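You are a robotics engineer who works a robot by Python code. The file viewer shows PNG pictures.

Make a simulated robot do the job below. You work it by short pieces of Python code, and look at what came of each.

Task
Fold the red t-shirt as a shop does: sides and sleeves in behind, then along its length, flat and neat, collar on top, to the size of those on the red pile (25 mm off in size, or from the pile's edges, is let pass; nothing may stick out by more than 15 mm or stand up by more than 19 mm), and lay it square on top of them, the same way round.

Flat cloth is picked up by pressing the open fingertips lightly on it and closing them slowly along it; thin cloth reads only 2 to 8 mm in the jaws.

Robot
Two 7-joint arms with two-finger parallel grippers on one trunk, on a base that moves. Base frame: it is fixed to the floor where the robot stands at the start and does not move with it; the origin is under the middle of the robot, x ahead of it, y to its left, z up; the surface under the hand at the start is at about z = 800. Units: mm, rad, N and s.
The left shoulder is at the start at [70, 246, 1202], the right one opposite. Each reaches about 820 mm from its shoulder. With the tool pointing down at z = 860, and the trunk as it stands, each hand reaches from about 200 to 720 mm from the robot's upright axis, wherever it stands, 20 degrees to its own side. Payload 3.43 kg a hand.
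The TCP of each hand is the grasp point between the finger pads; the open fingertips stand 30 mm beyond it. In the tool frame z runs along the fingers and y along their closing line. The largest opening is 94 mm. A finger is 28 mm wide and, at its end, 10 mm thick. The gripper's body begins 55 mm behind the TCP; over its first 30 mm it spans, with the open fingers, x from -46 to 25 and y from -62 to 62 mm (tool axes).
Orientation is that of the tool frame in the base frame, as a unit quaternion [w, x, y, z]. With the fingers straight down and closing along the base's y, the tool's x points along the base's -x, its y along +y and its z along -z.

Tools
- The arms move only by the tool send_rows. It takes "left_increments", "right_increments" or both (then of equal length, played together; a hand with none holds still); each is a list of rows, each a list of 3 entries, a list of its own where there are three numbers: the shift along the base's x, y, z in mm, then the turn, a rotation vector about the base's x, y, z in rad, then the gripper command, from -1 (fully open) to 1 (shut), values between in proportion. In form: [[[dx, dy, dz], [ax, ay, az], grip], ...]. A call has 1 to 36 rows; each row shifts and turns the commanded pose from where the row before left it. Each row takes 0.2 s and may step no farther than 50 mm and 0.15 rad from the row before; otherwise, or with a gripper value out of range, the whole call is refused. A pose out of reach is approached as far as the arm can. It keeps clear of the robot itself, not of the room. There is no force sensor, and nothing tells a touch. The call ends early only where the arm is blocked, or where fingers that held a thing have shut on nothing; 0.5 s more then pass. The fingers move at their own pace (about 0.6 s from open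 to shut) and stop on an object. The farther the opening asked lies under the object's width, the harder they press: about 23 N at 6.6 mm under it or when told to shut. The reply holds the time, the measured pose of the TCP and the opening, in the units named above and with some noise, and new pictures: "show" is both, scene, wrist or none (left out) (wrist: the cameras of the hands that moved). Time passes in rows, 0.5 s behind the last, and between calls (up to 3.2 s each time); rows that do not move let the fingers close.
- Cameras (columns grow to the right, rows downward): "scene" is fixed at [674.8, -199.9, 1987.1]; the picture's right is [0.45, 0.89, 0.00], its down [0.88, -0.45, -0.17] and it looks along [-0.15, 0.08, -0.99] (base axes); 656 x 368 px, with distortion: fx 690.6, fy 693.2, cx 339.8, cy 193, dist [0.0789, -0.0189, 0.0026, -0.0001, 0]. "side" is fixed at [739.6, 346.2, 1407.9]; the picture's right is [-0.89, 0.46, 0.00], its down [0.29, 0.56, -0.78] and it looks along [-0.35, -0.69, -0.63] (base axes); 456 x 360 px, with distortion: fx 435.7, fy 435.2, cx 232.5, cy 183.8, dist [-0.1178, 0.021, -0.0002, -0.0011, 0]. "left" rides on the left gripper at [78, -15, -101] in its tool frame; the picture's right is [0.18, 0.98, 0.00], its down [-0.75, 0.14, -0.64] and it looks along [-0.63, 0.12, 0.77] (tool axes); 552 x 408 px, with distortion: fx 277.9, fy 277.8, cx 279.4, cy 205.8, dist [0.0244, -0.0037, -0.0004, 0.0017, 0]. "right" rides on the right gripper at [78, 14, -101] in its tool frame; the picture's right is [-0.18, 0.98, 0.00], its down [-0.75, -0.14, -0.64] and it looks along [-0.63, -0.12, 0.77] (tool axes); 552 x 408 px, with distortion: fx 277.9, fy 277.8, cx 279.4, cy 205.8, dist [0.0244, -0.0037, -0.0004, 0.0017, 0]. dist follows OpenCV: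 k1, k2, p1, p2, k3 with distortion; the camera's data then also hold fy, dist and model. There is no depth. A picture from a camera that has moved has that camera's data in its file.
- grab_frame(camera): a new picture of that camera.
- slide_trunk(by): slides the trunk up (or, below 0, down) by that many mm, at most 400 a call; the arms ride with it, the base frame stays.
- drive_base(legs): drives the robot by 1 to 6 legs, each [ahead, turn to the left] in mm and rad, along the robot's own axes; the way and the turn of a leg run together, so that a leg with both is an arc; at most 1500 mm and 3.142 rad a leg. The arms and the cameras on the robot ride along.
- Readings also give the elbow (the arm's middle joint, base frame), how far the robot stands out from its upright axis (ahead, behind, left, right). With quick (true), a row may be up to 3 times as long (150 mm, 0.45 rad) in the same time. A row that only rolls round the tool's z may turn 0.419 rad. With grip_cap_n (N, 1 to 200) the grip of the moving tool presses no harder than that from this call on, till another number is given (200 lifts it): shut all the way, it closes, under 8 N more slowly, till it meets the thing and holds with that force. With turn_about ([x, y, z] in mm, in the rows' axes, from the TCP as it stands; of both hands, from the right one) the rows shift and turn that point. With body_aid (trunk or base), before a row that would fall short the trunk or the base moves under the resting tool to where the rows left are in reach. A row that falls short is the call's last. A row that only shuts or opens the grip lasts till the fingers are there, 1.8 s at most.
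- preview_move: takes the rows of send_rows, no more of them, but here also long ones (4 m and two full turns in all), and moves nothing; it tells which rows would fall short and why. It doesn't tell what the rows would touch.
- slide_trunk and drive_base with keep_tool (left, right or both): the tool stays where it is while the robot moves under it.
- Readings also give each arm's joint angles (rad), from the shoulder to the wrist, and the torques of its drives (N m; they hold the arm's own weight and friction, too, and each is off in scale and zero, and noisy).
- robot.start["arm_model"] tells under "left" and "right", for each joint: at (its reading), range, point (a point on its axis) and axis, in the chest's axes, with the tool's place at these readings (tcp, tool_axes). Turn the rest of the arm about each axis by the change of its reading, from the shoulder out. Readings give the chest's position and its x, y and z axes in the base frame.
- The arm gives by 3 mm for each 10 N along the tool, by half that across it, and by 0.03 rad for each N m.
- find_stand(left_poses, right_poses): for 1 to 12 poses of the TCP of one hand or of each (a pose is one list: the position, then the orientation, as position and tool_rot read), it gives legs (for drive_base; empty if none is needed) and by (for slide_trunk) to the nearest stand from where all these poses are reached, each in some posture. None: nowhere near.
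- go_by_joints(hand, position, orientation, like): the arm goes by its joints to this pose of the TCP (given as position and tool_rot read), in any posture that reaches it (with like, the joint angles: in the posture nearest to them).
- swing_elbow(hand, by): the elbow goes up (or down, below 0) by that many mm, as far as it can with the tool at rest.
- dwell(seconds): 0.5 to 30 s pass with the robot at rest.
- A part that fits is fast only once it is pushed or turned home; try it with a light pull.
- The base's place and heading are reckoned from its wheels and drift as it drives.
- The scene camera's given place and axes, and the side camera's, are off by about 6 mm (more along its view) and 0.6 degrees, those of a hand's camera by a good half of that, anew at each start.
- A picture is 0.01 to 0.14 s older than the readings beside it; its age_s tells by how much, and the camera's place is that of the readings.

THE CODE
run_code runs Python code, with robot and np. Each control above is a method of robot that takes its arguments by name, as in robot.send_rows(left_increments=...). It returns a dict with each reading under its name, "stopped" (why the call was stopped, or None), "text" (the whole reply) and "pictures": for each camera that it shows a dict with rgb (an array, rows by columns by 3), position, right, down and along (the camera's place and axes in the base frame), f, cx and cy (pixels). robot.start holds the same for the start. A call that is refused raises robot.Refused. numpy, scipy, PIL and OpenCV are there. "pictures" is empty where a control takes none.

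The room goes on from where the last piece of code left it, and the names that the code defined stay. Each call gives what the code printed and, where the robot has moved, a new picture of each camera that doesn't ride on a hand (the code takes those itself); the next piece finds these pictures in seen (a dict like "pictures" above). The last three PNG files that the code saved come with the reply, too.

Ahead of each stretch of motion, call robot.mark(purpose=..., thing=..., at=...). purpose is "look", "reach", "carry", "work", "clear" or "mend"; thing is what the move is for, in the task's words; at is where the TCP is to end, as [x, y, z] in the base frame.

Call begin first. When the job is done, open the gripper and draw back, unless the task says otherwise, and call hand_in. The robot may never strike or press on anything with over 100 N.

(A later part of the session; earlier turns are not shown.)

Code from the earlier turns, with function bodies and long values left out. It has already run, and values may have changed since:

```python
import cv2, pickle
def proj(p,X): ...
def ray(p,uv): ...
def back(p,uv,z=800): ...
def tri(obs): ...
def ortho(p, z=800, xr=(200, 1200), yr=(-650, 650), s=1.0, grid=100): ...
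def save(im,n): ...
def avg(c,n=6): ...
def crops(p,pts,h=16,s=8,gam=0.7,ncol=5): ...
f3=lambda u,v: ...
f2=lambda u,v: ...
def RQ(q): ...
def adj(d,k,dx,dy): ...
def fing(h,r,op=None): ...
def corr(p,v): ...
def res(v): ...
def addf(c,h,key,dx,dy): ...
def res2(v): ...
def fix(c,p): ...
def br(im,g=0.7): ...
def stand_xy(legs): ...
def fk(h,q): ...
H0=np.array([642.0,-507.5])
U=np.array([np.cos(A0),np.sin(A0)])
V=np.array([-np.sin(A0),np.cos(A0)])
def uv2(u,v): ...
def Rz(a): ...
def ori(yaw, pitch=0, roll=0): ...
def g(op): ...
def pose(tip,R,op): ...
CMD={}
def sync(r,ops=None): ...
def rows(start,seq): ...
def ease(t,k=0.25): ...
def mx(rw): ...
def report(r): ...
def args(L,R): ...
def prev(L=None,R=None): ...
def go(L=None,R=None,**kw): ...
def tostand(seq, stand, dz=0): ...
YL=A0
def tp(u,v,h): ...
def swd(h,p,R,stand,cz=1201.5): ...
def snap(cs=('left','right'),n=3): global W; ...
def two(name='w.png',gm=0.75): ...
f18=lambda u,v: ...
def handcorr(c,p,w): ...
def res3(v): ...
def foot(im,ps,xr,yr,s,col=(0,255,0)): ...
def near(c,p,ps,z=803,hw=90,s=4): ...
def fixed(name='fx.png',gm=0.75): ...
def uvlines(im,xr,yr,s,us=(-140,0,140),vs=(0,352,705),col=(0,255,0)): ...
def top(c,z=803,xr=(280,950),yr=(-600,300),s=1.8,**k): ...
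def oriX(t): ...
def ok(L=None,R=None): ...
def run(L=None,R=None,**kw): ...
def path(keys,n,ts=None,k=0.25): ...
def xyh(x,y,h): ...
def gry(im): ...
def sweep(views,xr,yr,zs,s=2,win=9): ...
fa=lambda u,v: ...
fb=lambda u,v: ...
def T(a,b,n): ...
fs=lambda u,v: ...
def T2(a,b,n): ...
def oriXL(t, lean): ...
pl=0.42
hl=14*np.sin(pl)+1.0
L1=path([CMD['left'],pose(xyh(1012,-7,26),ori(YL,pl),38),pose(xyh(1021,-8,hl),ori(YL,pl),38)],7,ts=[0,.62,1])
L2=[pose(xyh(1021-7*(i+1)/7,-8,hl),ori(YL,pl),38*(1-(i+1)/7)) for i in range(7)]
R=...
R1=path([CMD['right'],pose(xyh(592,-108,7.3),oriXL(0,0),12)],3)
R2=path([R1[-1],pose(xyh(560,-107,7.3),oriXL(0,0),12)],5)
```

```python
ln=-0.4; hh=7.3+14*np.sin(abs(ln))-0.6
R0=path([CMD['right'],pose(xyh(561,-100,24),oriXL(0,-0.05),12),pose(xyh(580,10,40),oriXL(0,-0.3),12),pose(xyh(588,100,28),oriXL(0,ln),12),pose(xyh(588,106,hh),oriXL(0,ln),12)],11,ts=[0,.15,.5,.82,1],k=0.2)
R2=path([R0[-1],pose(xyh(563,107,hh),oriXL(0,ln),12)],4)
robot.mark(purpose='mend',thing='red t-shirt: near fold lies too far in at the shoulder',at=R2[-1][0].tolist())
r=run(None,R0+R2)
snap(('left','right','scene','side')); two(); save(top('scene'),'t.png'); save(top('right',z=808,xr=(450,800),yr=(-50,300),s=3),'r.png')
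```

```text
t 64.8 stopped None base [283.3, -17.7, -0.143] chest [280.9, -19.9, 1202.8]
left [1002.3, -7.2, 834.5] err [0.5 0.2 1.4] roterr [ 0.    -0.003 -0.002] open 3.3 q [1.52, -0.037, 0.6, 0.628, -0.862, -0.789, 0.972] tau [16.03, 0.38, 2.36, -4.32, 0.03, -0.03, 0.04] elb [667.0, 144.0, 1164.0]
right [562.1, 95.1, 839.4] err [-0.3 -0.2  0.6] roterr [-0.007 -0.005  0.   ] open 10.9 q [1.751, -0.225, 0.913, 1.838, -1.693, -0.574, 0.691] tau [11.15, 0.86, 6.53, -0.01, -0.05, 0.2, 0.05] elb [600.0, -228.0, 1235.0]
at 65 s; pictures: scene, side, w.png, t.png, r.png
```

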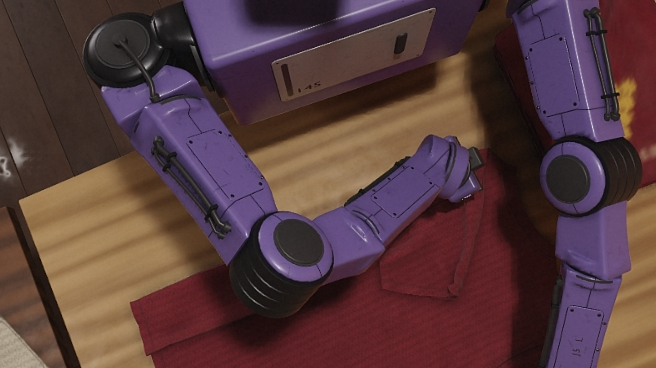

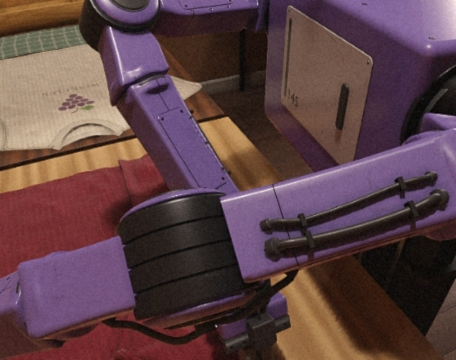

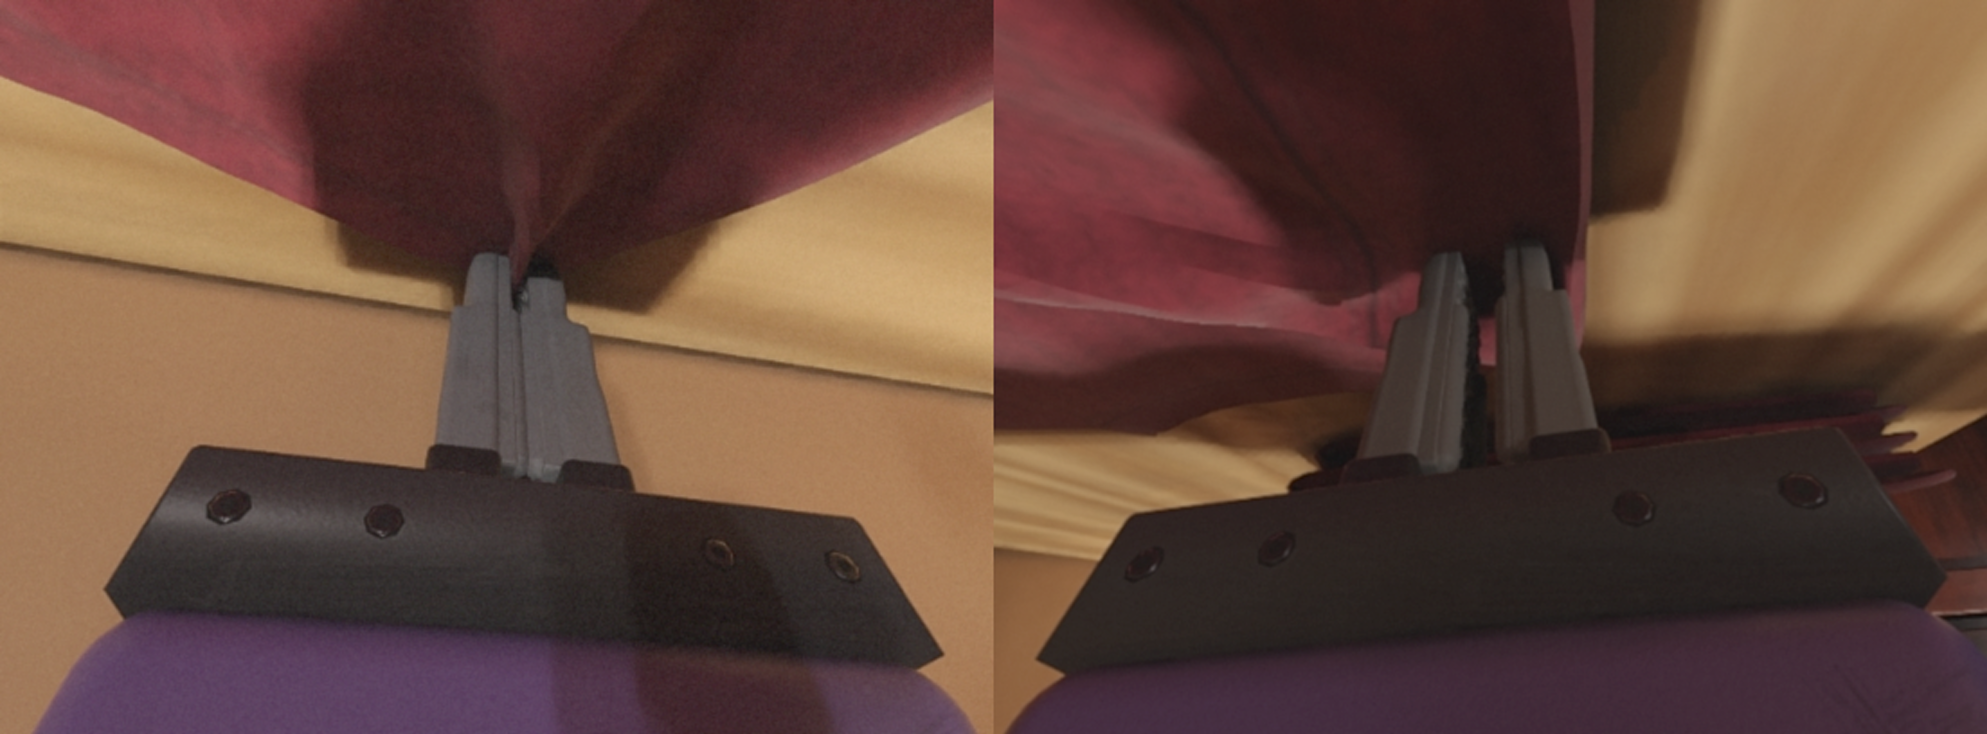

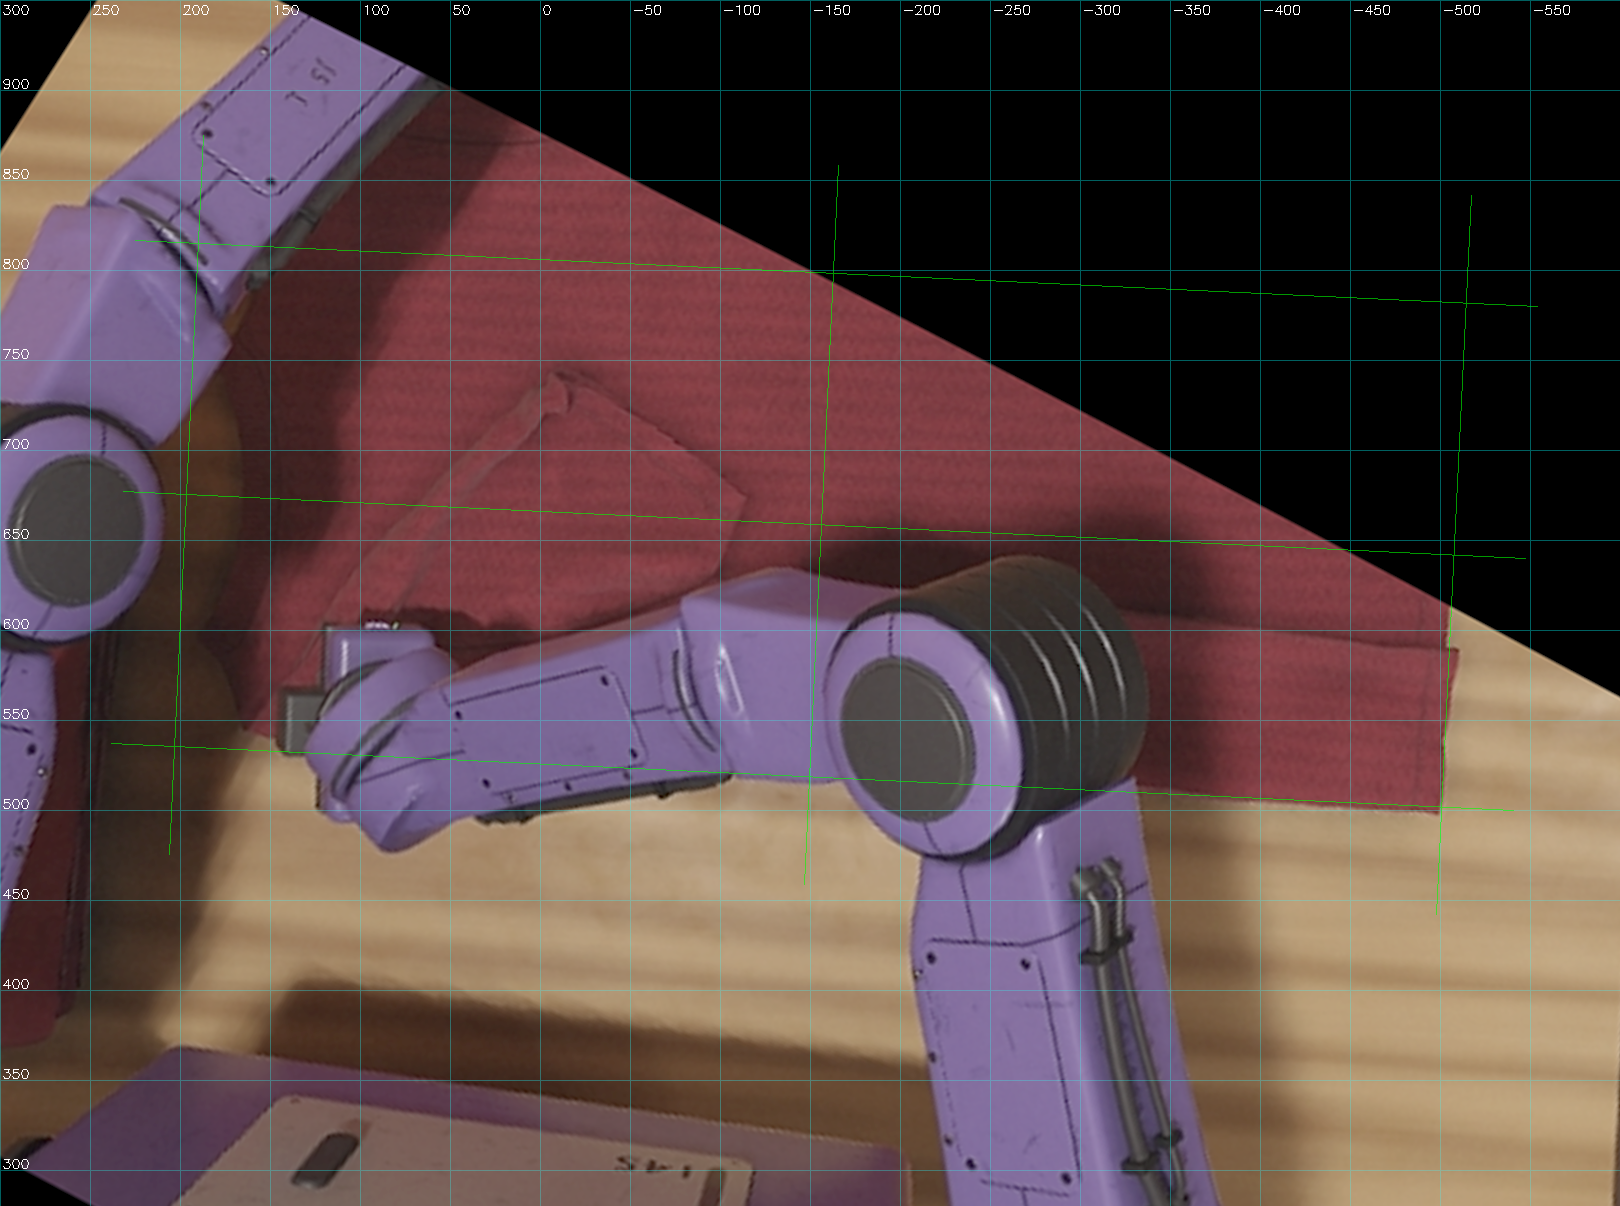

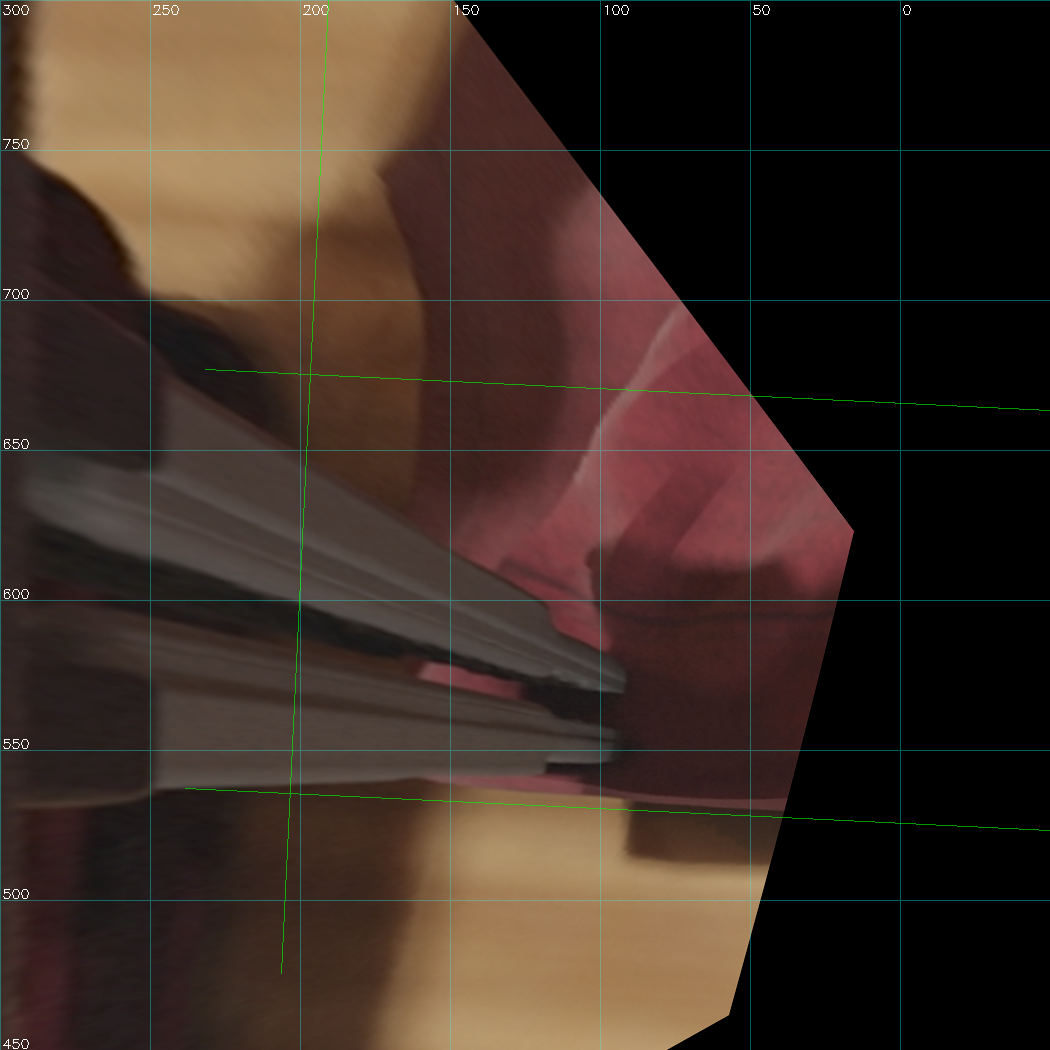

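```python
R=path([CMD['right'],pose(xyh(567,95,36),oriXL(0,-0.38),14),pose(xyh(690,-190,75),oriXL(0,-0.1),26),pose(xyh(850,-480,45),oriXL(0,0.22),33),pose(xyh(863,-503,24),oriXL(0,0.25),33)],20,ts=[0,.07,.5,.93,1],k=0.18)
robot.mark(purpose='reach',thing='red t-shirt: far hem corner',at=R[-1][0].tolist())
r=run(None,R)
snap(('left','right','scene','side')); save(top('scene'),'t.png'); save(near('right',W['right'],pose(xyh(863,-504,3),oriXL(0,0.25),33)),'n.png')
```

```text
{'right_increments': (np.float64(52.4), np.float64(0.05))} every row is in reach
Traceback (most recent call last):
  File "code38", line 4, in <module>
    r=run(None,R)
  File "code22", line 8, in run
    assert ok(L,R),'not sent'
           ~~^^^^^
AssertionError: not sent
at 65 s; pictures: scene, side
```

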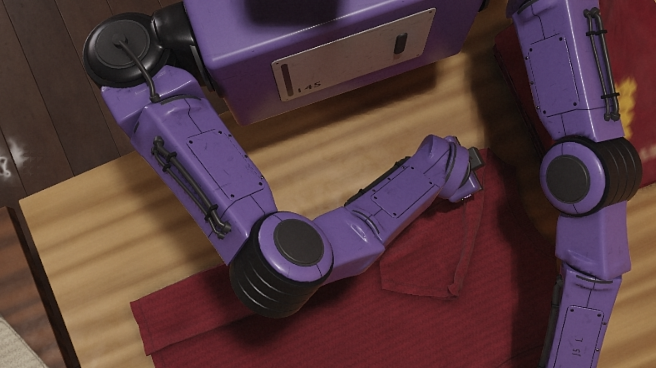

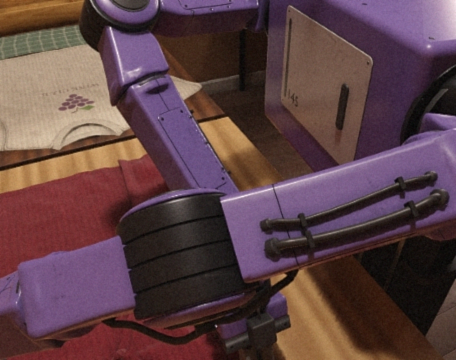

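```python
R=path([CMD['right'],pose(xyh(567,95,36),oriXL(0,-0.38),14),pose(xyh(690,-190,75),oriXL(0,-0.1),26),pose(xyh(850,-480,45),oriXL(0,0.22),33),pose(xyh(863,-503,24),oriXL(0,0.25),33)],22,ts=[0,.07,.5,.93,1],k=0.18)
robot.mark(purpose='reach',thing='red t-shirt: far hem corner',at=R[-1][0].tolist())
r=run(None,R)
snap(('left','right','scene','side')); save(top('scene'),'t.png'); save(near('right',W['right'],pose(xyh(863,-504,3),oriXL(0,0.25),33)),'n.png')
```

```text
t 69.9 stopped None base [283.2, -17.7, -0.143] chest [280.9, -20.1, 1201.3]
left [1002.3, -7.2, 834.4] err [0.5 0.2 1.3] roterr [ 0.    -0.003 -0.002] open 3.3 q [1.525, -0.035, 0.6, 0.635, -0.862, -0.789, 0.974] tau [16.06, 0.66, 2.3, -4.19, 0.02, -0.06, 0.05] elb [667.0, 145.0, 1164.1]
right [862.9, -496.0, 852.4] err [-0.5 -0.4  0.3] roterr [ 0.002 -0.004  0.001] open 33.0 q [1.59, 0.454, 0.756, 0.77, -0.845, -1.272, -1.051] tau [18.34, -0.76, 3.69, -5.02, -0.16, -0.04, 0.04] elb [565.0, -421.0, 1185.0]
at 70 s; pictures: scene, side, t.png, n.png
```

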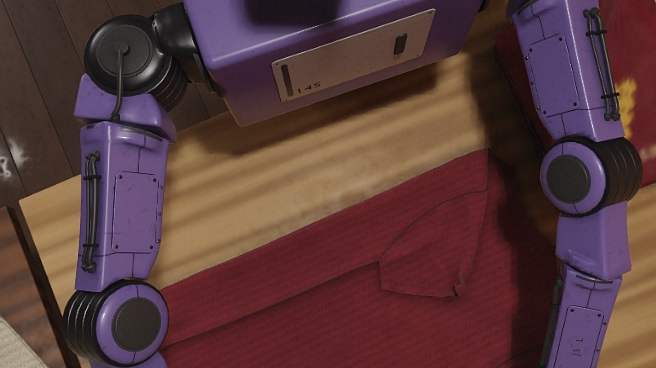

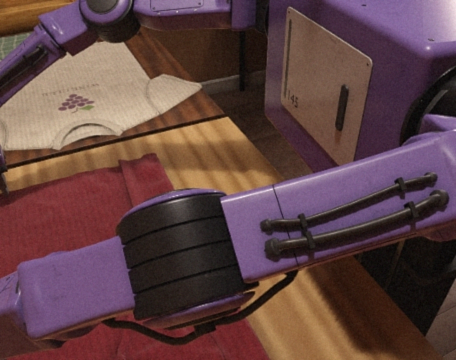

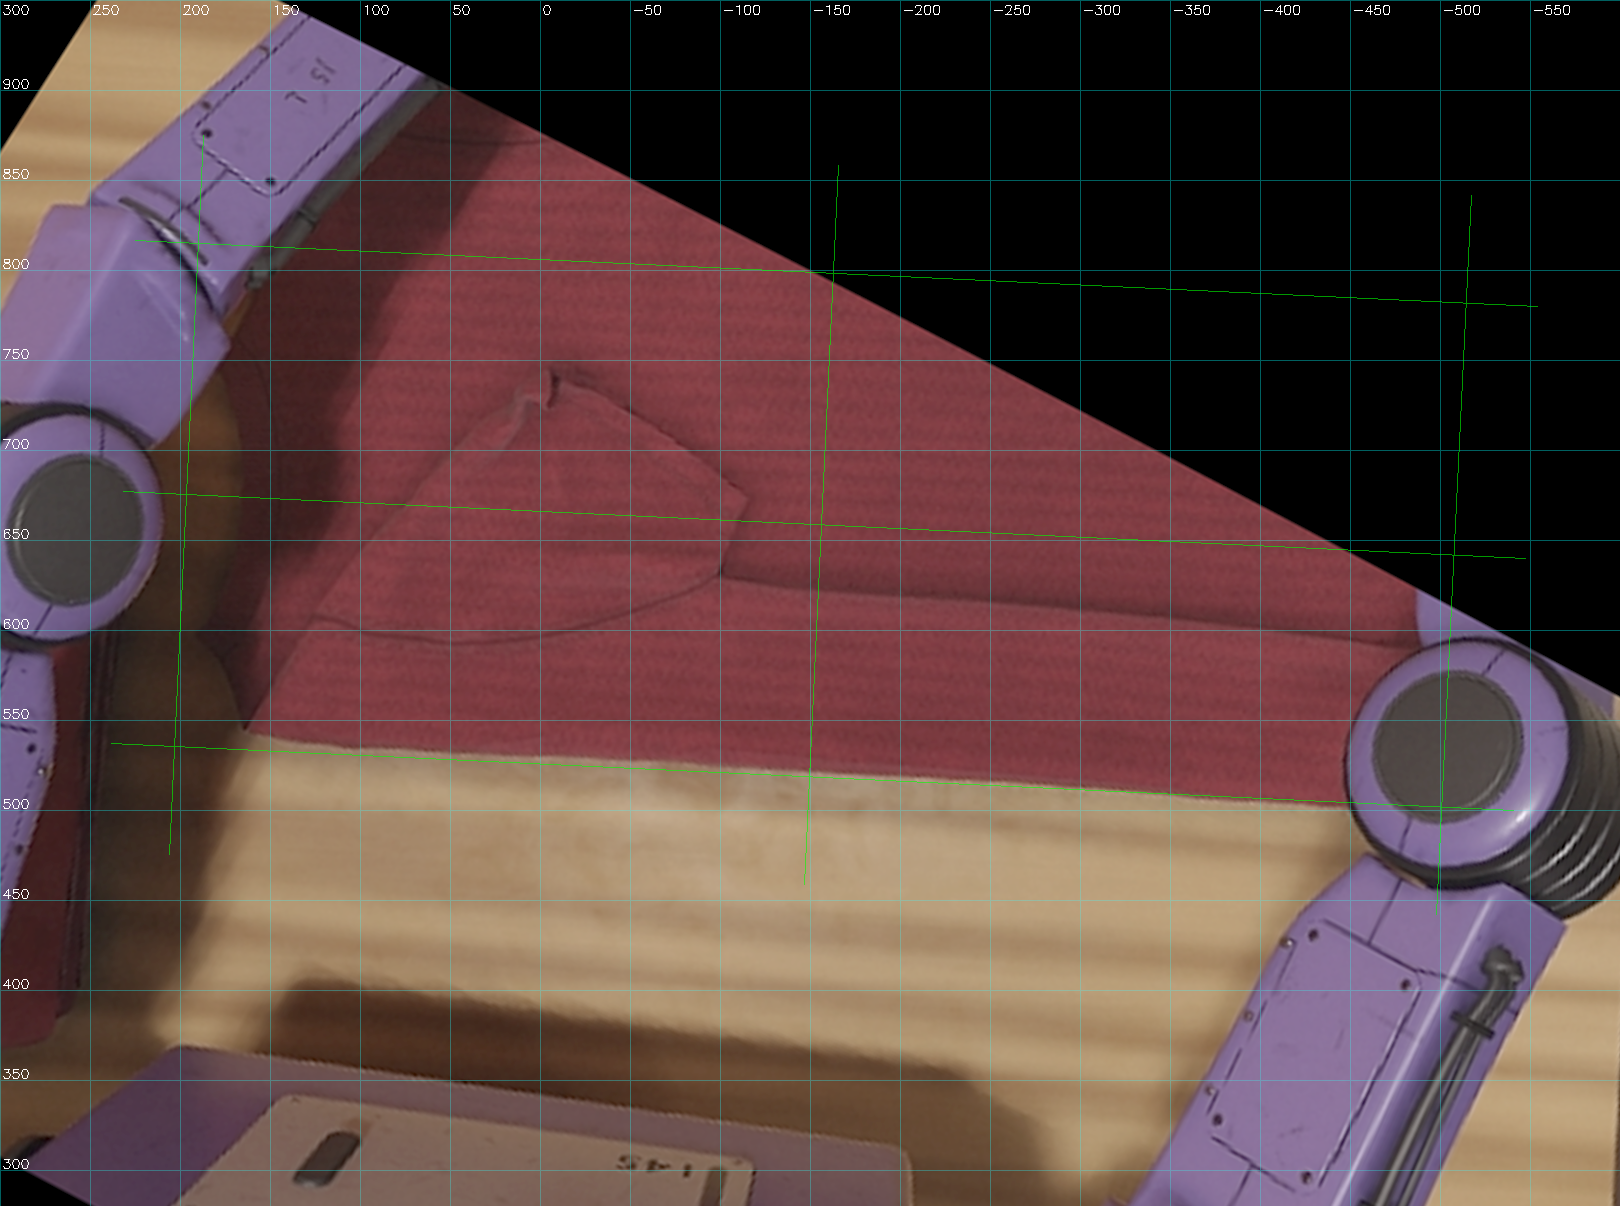

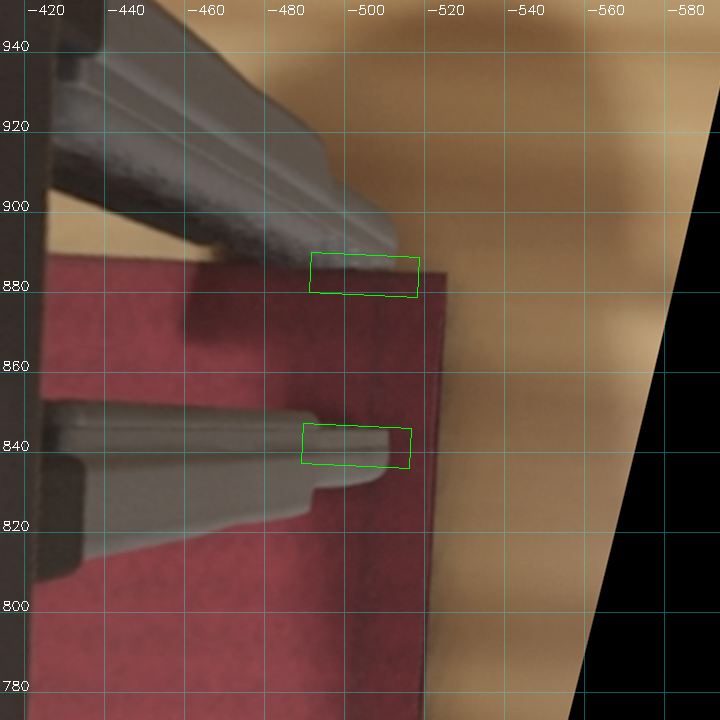

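```python
hr=14*np.sin(.25)+0.8
R1=path([CMD['right'],pose(xyh(863,-505,hr),oriXL(0,0.25),33)],4)
R2=[pose(xyh(863-14*(i+1)/6,-505+0.7*(i+1)/6,hr),oriXL(0,0.25),33*(1-(i+1)/6)) for i in range(6)]; R2.append(R2[-1])
robot.mark(purpose='work',thing='red t-shirt: pinch the far hem corner',at=R2[-1][0].tolist())
r=run(None,R1+R2)
snap(('left','right','scene','side')); two()
```

```text
t 72.4 stopped None base [283.3, -17.7, -0.143] chest [280.6, -19.7, 1201.3]
left [1002.2, -7.1, 834.5] err [0.4 0.3 1.4] roterr [ 0.    -0.003 -0.002] open 3.3 q [1.525, -0.035, 0.6, 0.634, -0.864, -0.789, 0.974] tau [16.04, 0.79, 2.19, -4.4, -0.01, -0.13, 0.07] elb [667.0, 145.0, 1164.1]
right [850.1, -496.6, 834.6] err [0.7 0.3 2.3] roterr [ 0.    -0.009  0.001] open 2.3 q [1.592, 0.48, 0.721, 0.841, -0.881, -1.201, -1.028] tau [16.23, 0.48, 2.8, -2.87, -0.04, -0.2, 0.06] elb [561.0, -428.0, 1185.0]
at 72 s; pictures: scene, side, w.png
```

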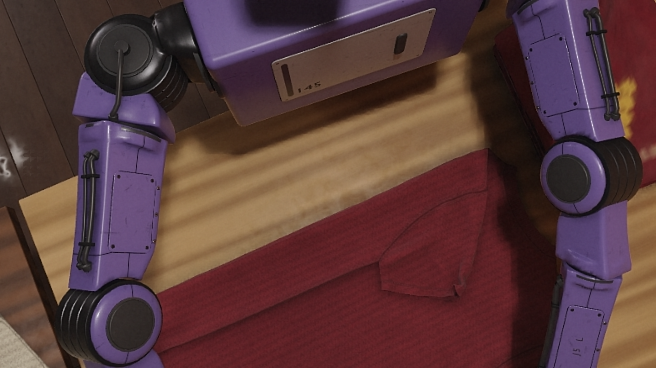

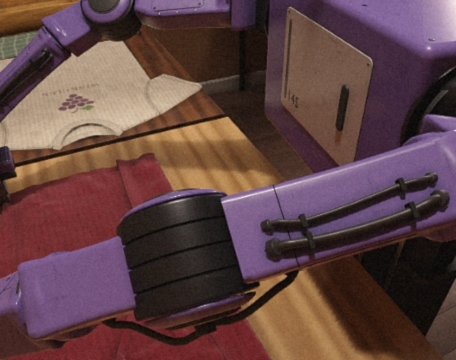

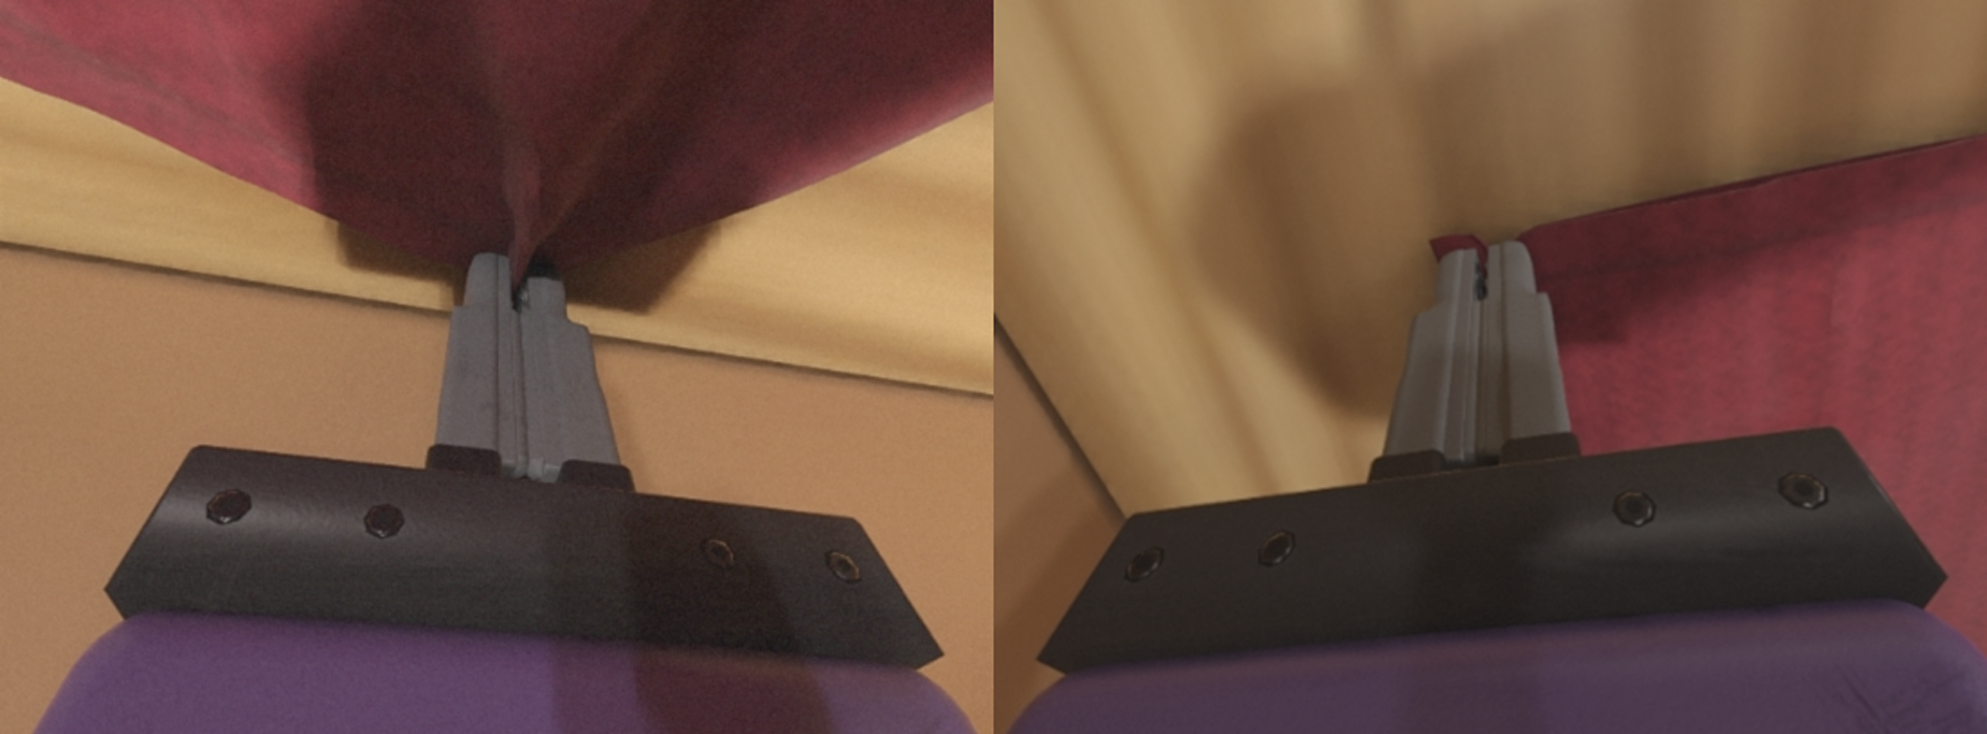

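```python
def touv(p): d=np.array(p[:2])-H0; return np.round([d@U,d@V],1)
tipof=lambda ps: ps[0]+ps[1].apply([0,0,30])
print(touv(tipof(CMD['left'])),touv(tipof(CMD['right'])))
ts=[0,.1,.3,.52,.68,.84,1]
L=path([CMD['left']]+[pose(tp(u,517,h),ori(YL,p),0) for u,h,p in[(330,42,.42),(255,118,.45),(165,174,.55),(108,148,.65),(60,96,.78),(18,42,.88)]],17,ts=ts,k=0.18)
R=path([CMD['right']]+[pose(tp(u,12.5,h),oriXL(t,l),0) for u,h,t,l in[(206,11,0,.25),(190,32,.1,.22),(153,54,.3,.15),(124,43,.45,.1),(103,30,.58,.05),(88,17,.7,0)]],17,ts=ts,k=0.18)
robot.mark(purpose='work',thing='red t-shirt: fold the far side and sleeve in',at=L[-1][0].tolist())
r=run(L,R)
snap(('left','right','scene','side')); two(); save(top('scene'),'t.png'); save(top('right',z=805,xr=(450,950),yr=(-580,-200),s=2),'r.png')
```

```text
[347.9 516.6] [206.6  13. ]
t 76.5 stopped None base [283.2, -17.7, -0.143] chest [281.3, -20.3, 1201.8]
left [661.9, 8.7, 860.4] err [ 0.5 -0.5  0.3] roterr [ 0.004 -0.003  0.001] open 3.3 q [1.464, 0.379, 0.848, 2.257, -2.196, -2.044, 3.005] tau [9.63, -0.03, 5.89, 3.0, -0.4, -0.67, 0.1] elb [670.0, 259.0, 1153.1]
right [711.0, -498.8, 839.2] err [-0.2 -0.5  0.3] roterr [-0.001 -0.002  0.   ] open 2.0 q [1.876, 1.414, 0.574, 1.901, -2.527, -0.429, -0.3] tau [8.07, -3.86, 7.13, 0.66, -0.21, 0.04, 0.04] elb [338.0, -564.0, 1197.0]
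at 77 s; pictures: scene, side, w.png, t.png, r.png
```

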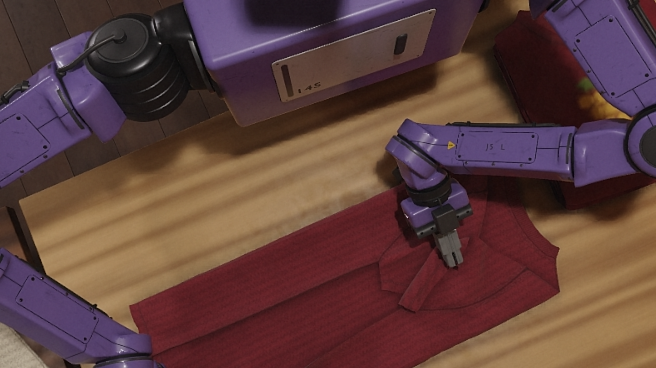

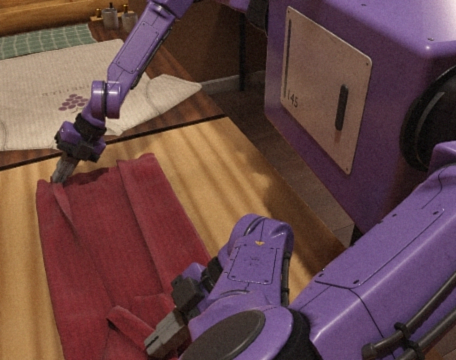

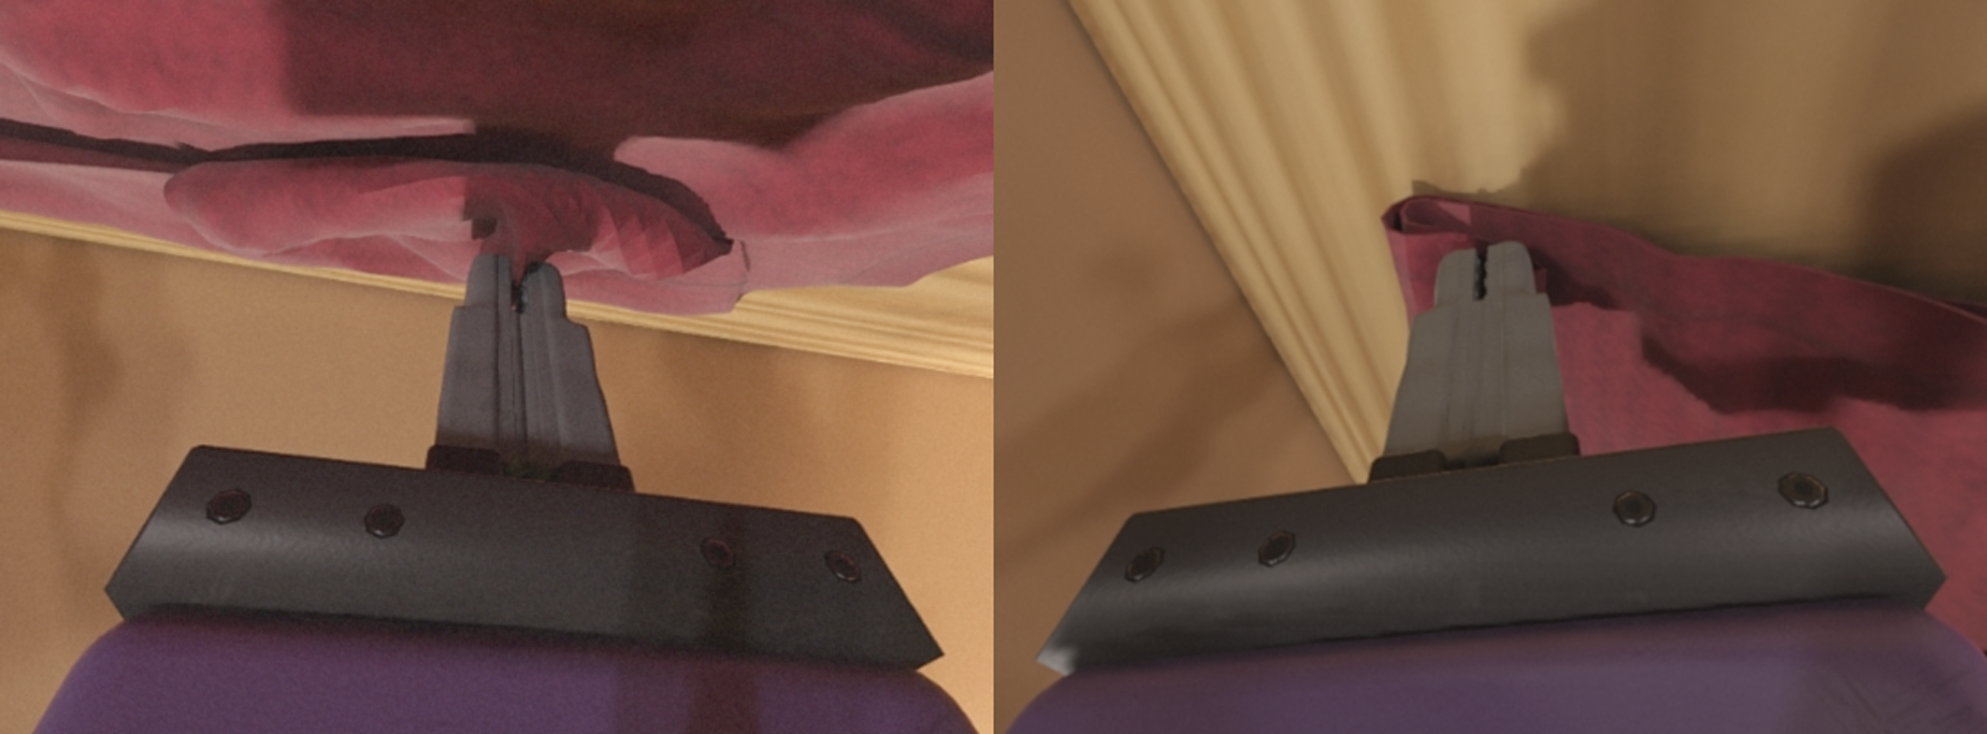

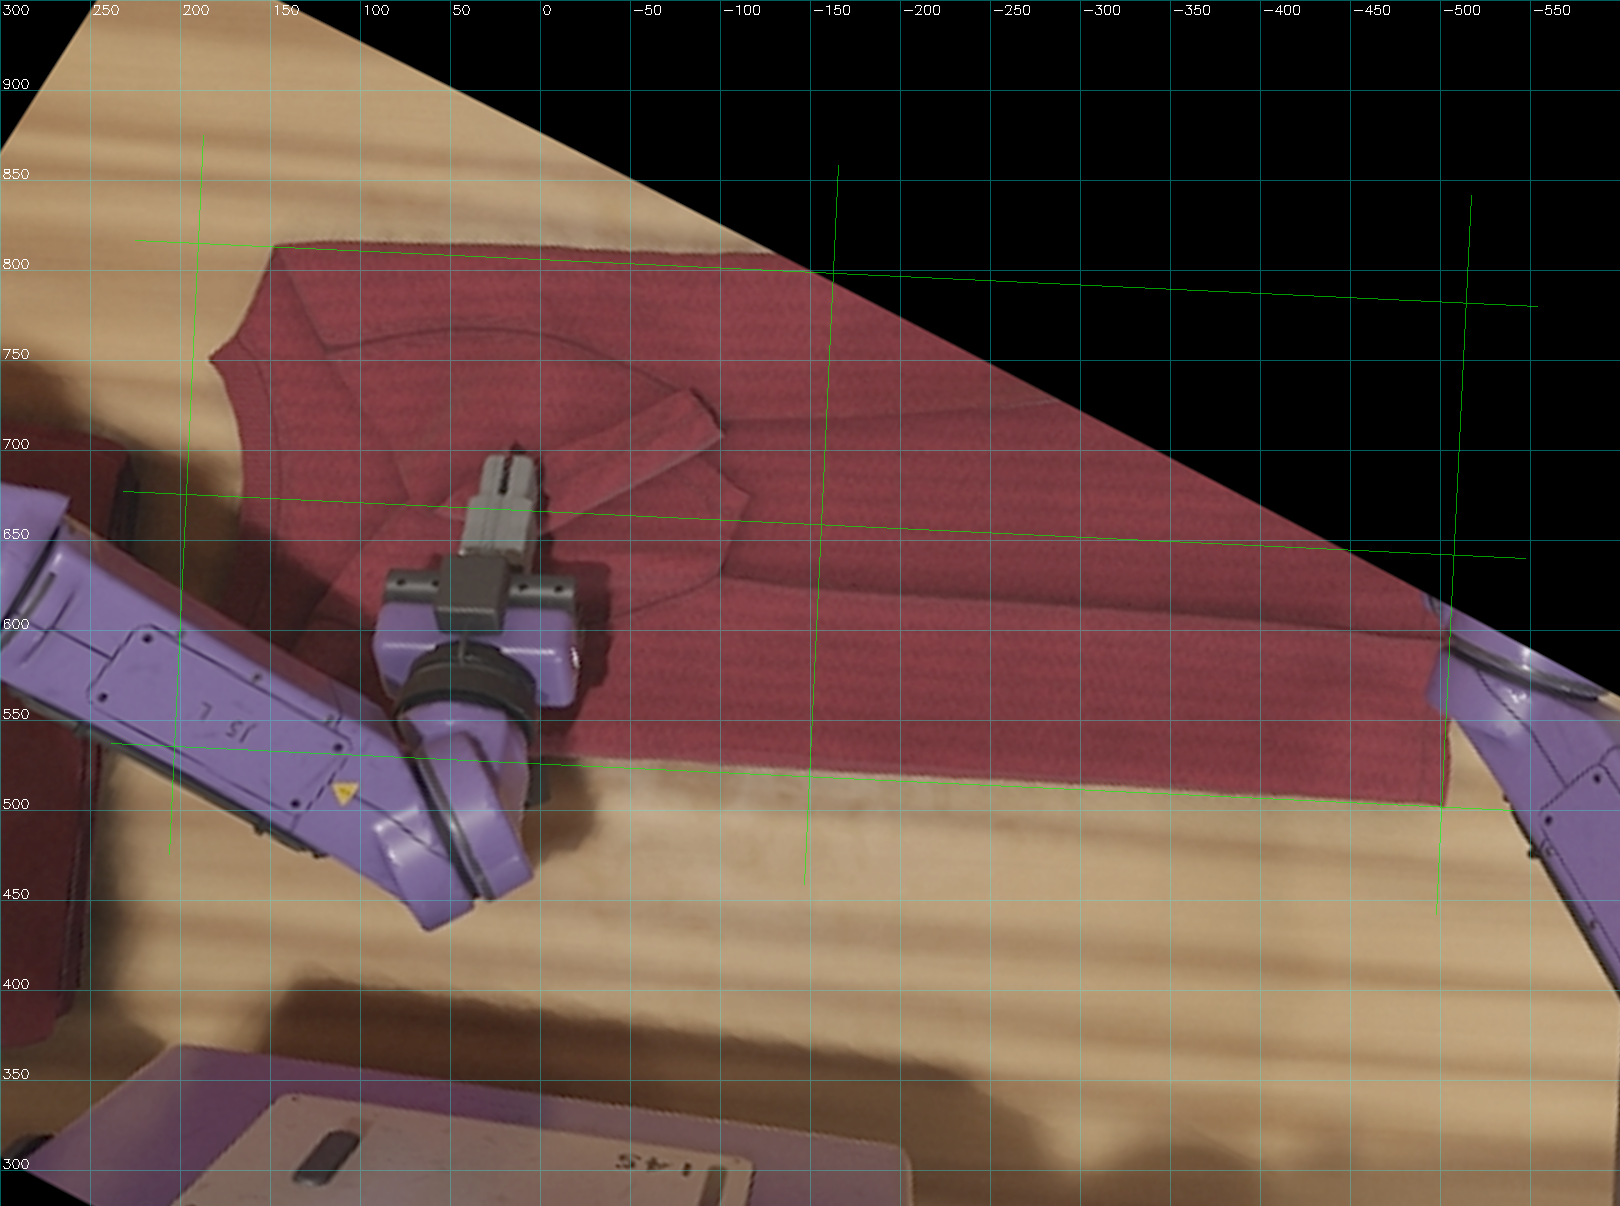

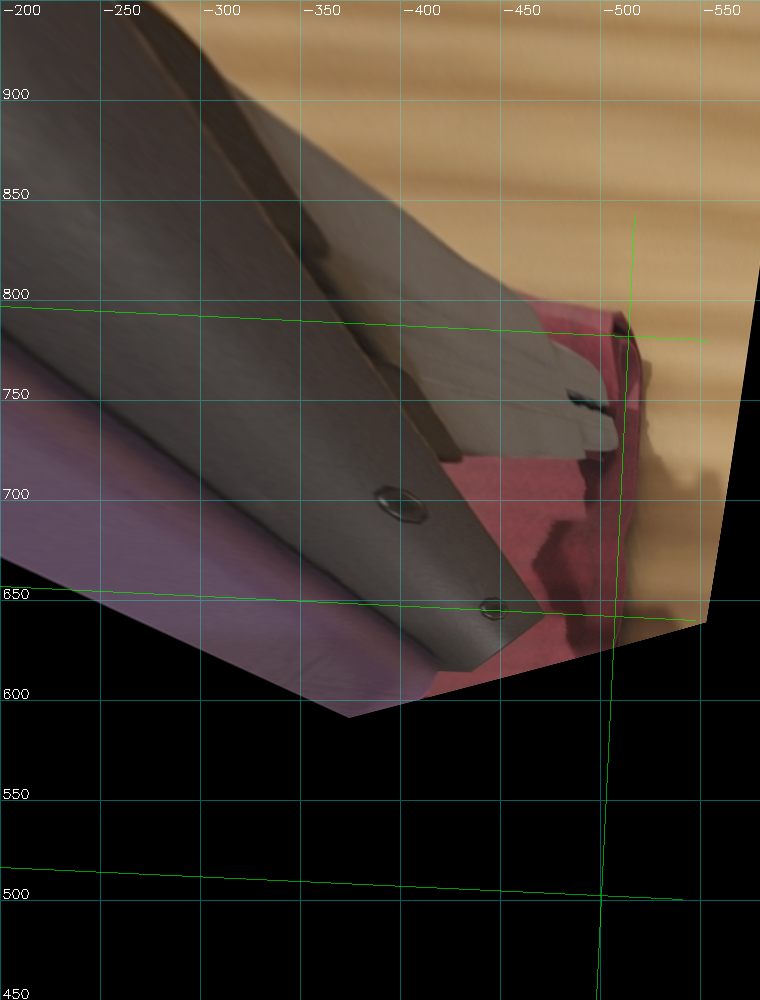

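```python
W['side']=fix('side',avg('side',8))
save(top('side',z=805,xr=(430,880),yr=(-600,50),s=2.2),'s.png')
save(cv2.resize(br(W['side']['rgb'][130:360,10:240]),None,fx=5,fy=5,interpolation=cv2.INTER_CUBIC),'side3.png')
```

```text
at 77 s; pictures: s.png, side3.png
```

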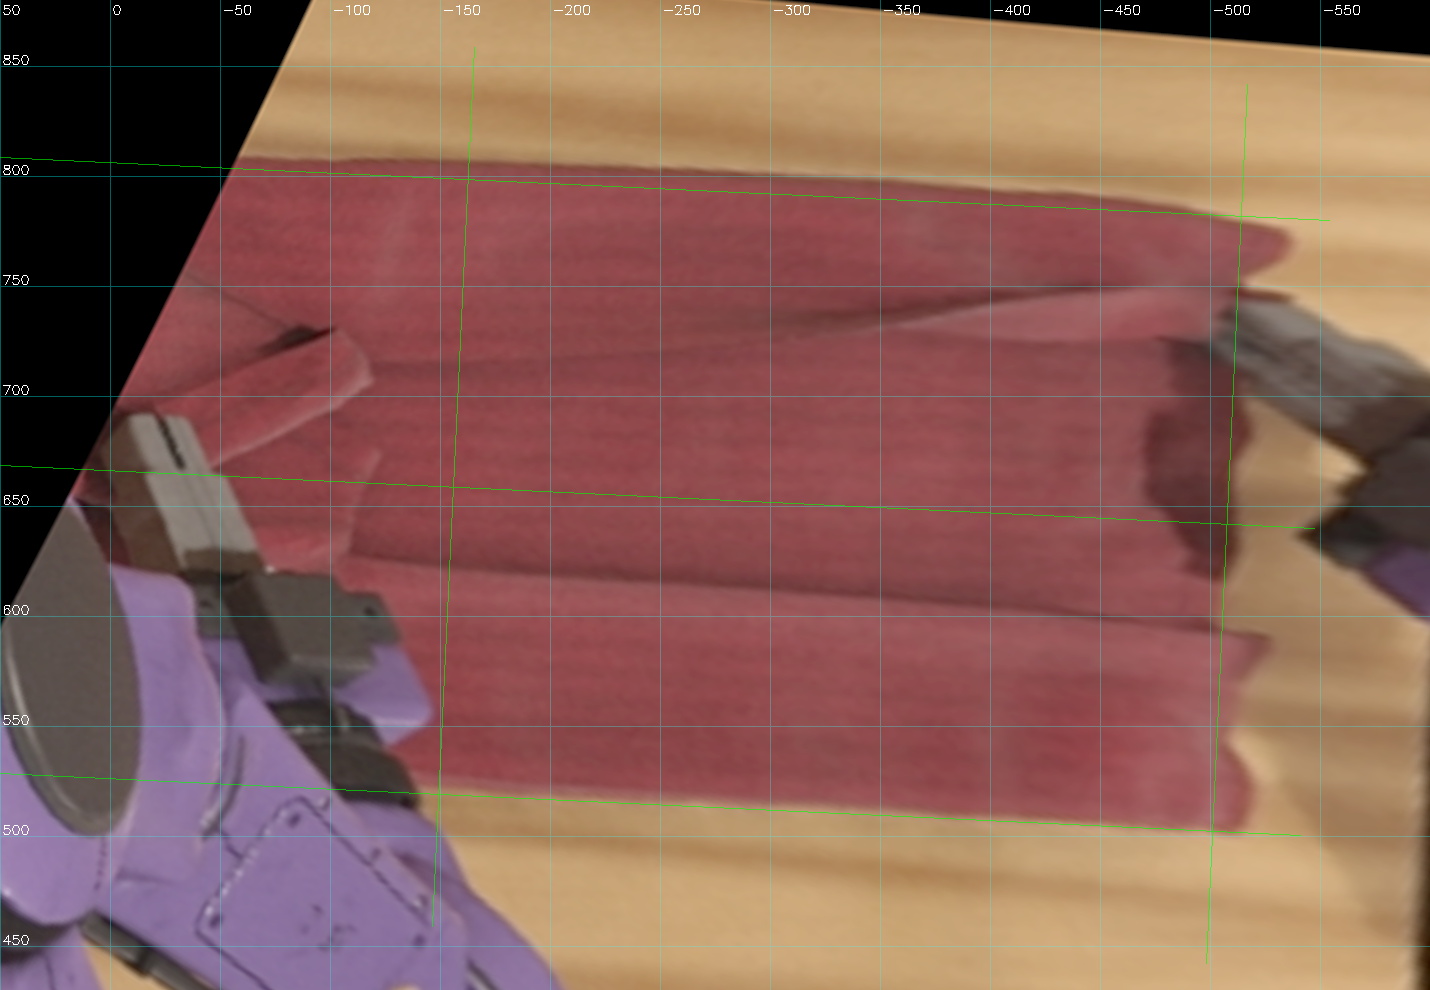

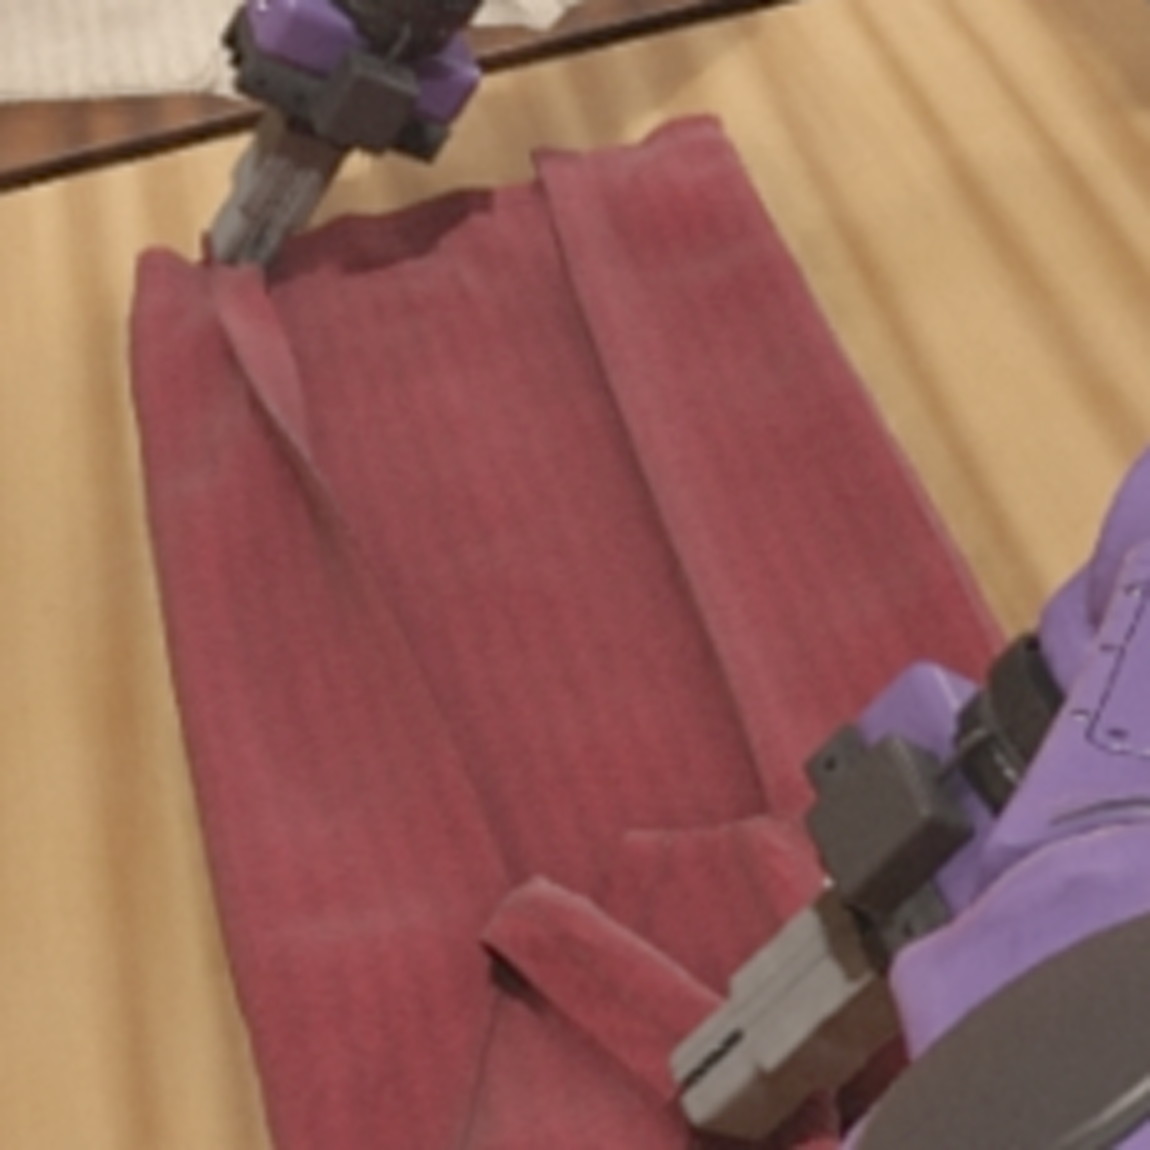

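```python
L1=path([CMD['left'],pose(tp(7,517,40),ori(YL,.84),0)],2,k=0)
R1=path([CMD['right'],pose(tp(78,12.5,18),oriXL(.7,0),0)],2,k=0)
L2=path([L1[-1],pose(tp(7,517,41),ori(YL,.8),26),pose(tp(4,517,65),ori(YL,.55),40),pose(tp(4,520,100),ori(YL,.25),40)],8,ts=[0,.25,.62,1],k=0.15)
R2=path([R1[-1],pose(tp(76,12.5,24),oriXL(.66,0),20),pose(tp(58,10,42),oriXL(.45,0),30),pose(tp(45,5,80),oriXL(.15,0),34)],8,ts=[0,.25,.62,1],k=0.15)
robot.mark(purpose='clear',thing='red t-shirt: let go of the far flap',at=L2[-1][0].tolist())
r=run(L1+L2,R1+R2)
snap(('left','right','scene','side')); two(); save(top('scene'),'t.png'); save(top('side',z=805,xr=(430,880),yr=(-600,50),s=2.2),'s.png')
```

```text
t 79.7 stopped None base [283.2, -17.7, -0.143] chest [281.4, -20.2, 1201.3]
left [663.6, 11.8, 928.3] err [ 0.4 -0.3  0.2] roterr [-0.    -0.003  0.001] open 41.2 q [1.606, 0.681, 1.241, 2.283, -1.52, -1.634, 2.267] tau [11.44, 1.12, 7.54, 1.47, -0.25, -0.04, 0.05] elb [650.0, 337.0, 1200.0]
right [682.5, -505.1, 909.0] err [-0.2 -0.7  0.3] roterr [-0.004 -0.007 -0.001] open 32.0 q [2.225, 1.353, 0.541, 1.862, -1.286, -1.196, -0.878] tau [10.26, -7.14, 7.59, -0.63, 0.1, -0.03, 0.07] elb [350.0, -561.0, 1229.0]
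at 80 s; pictures: scene, side, w.png, t.png, s.png
```

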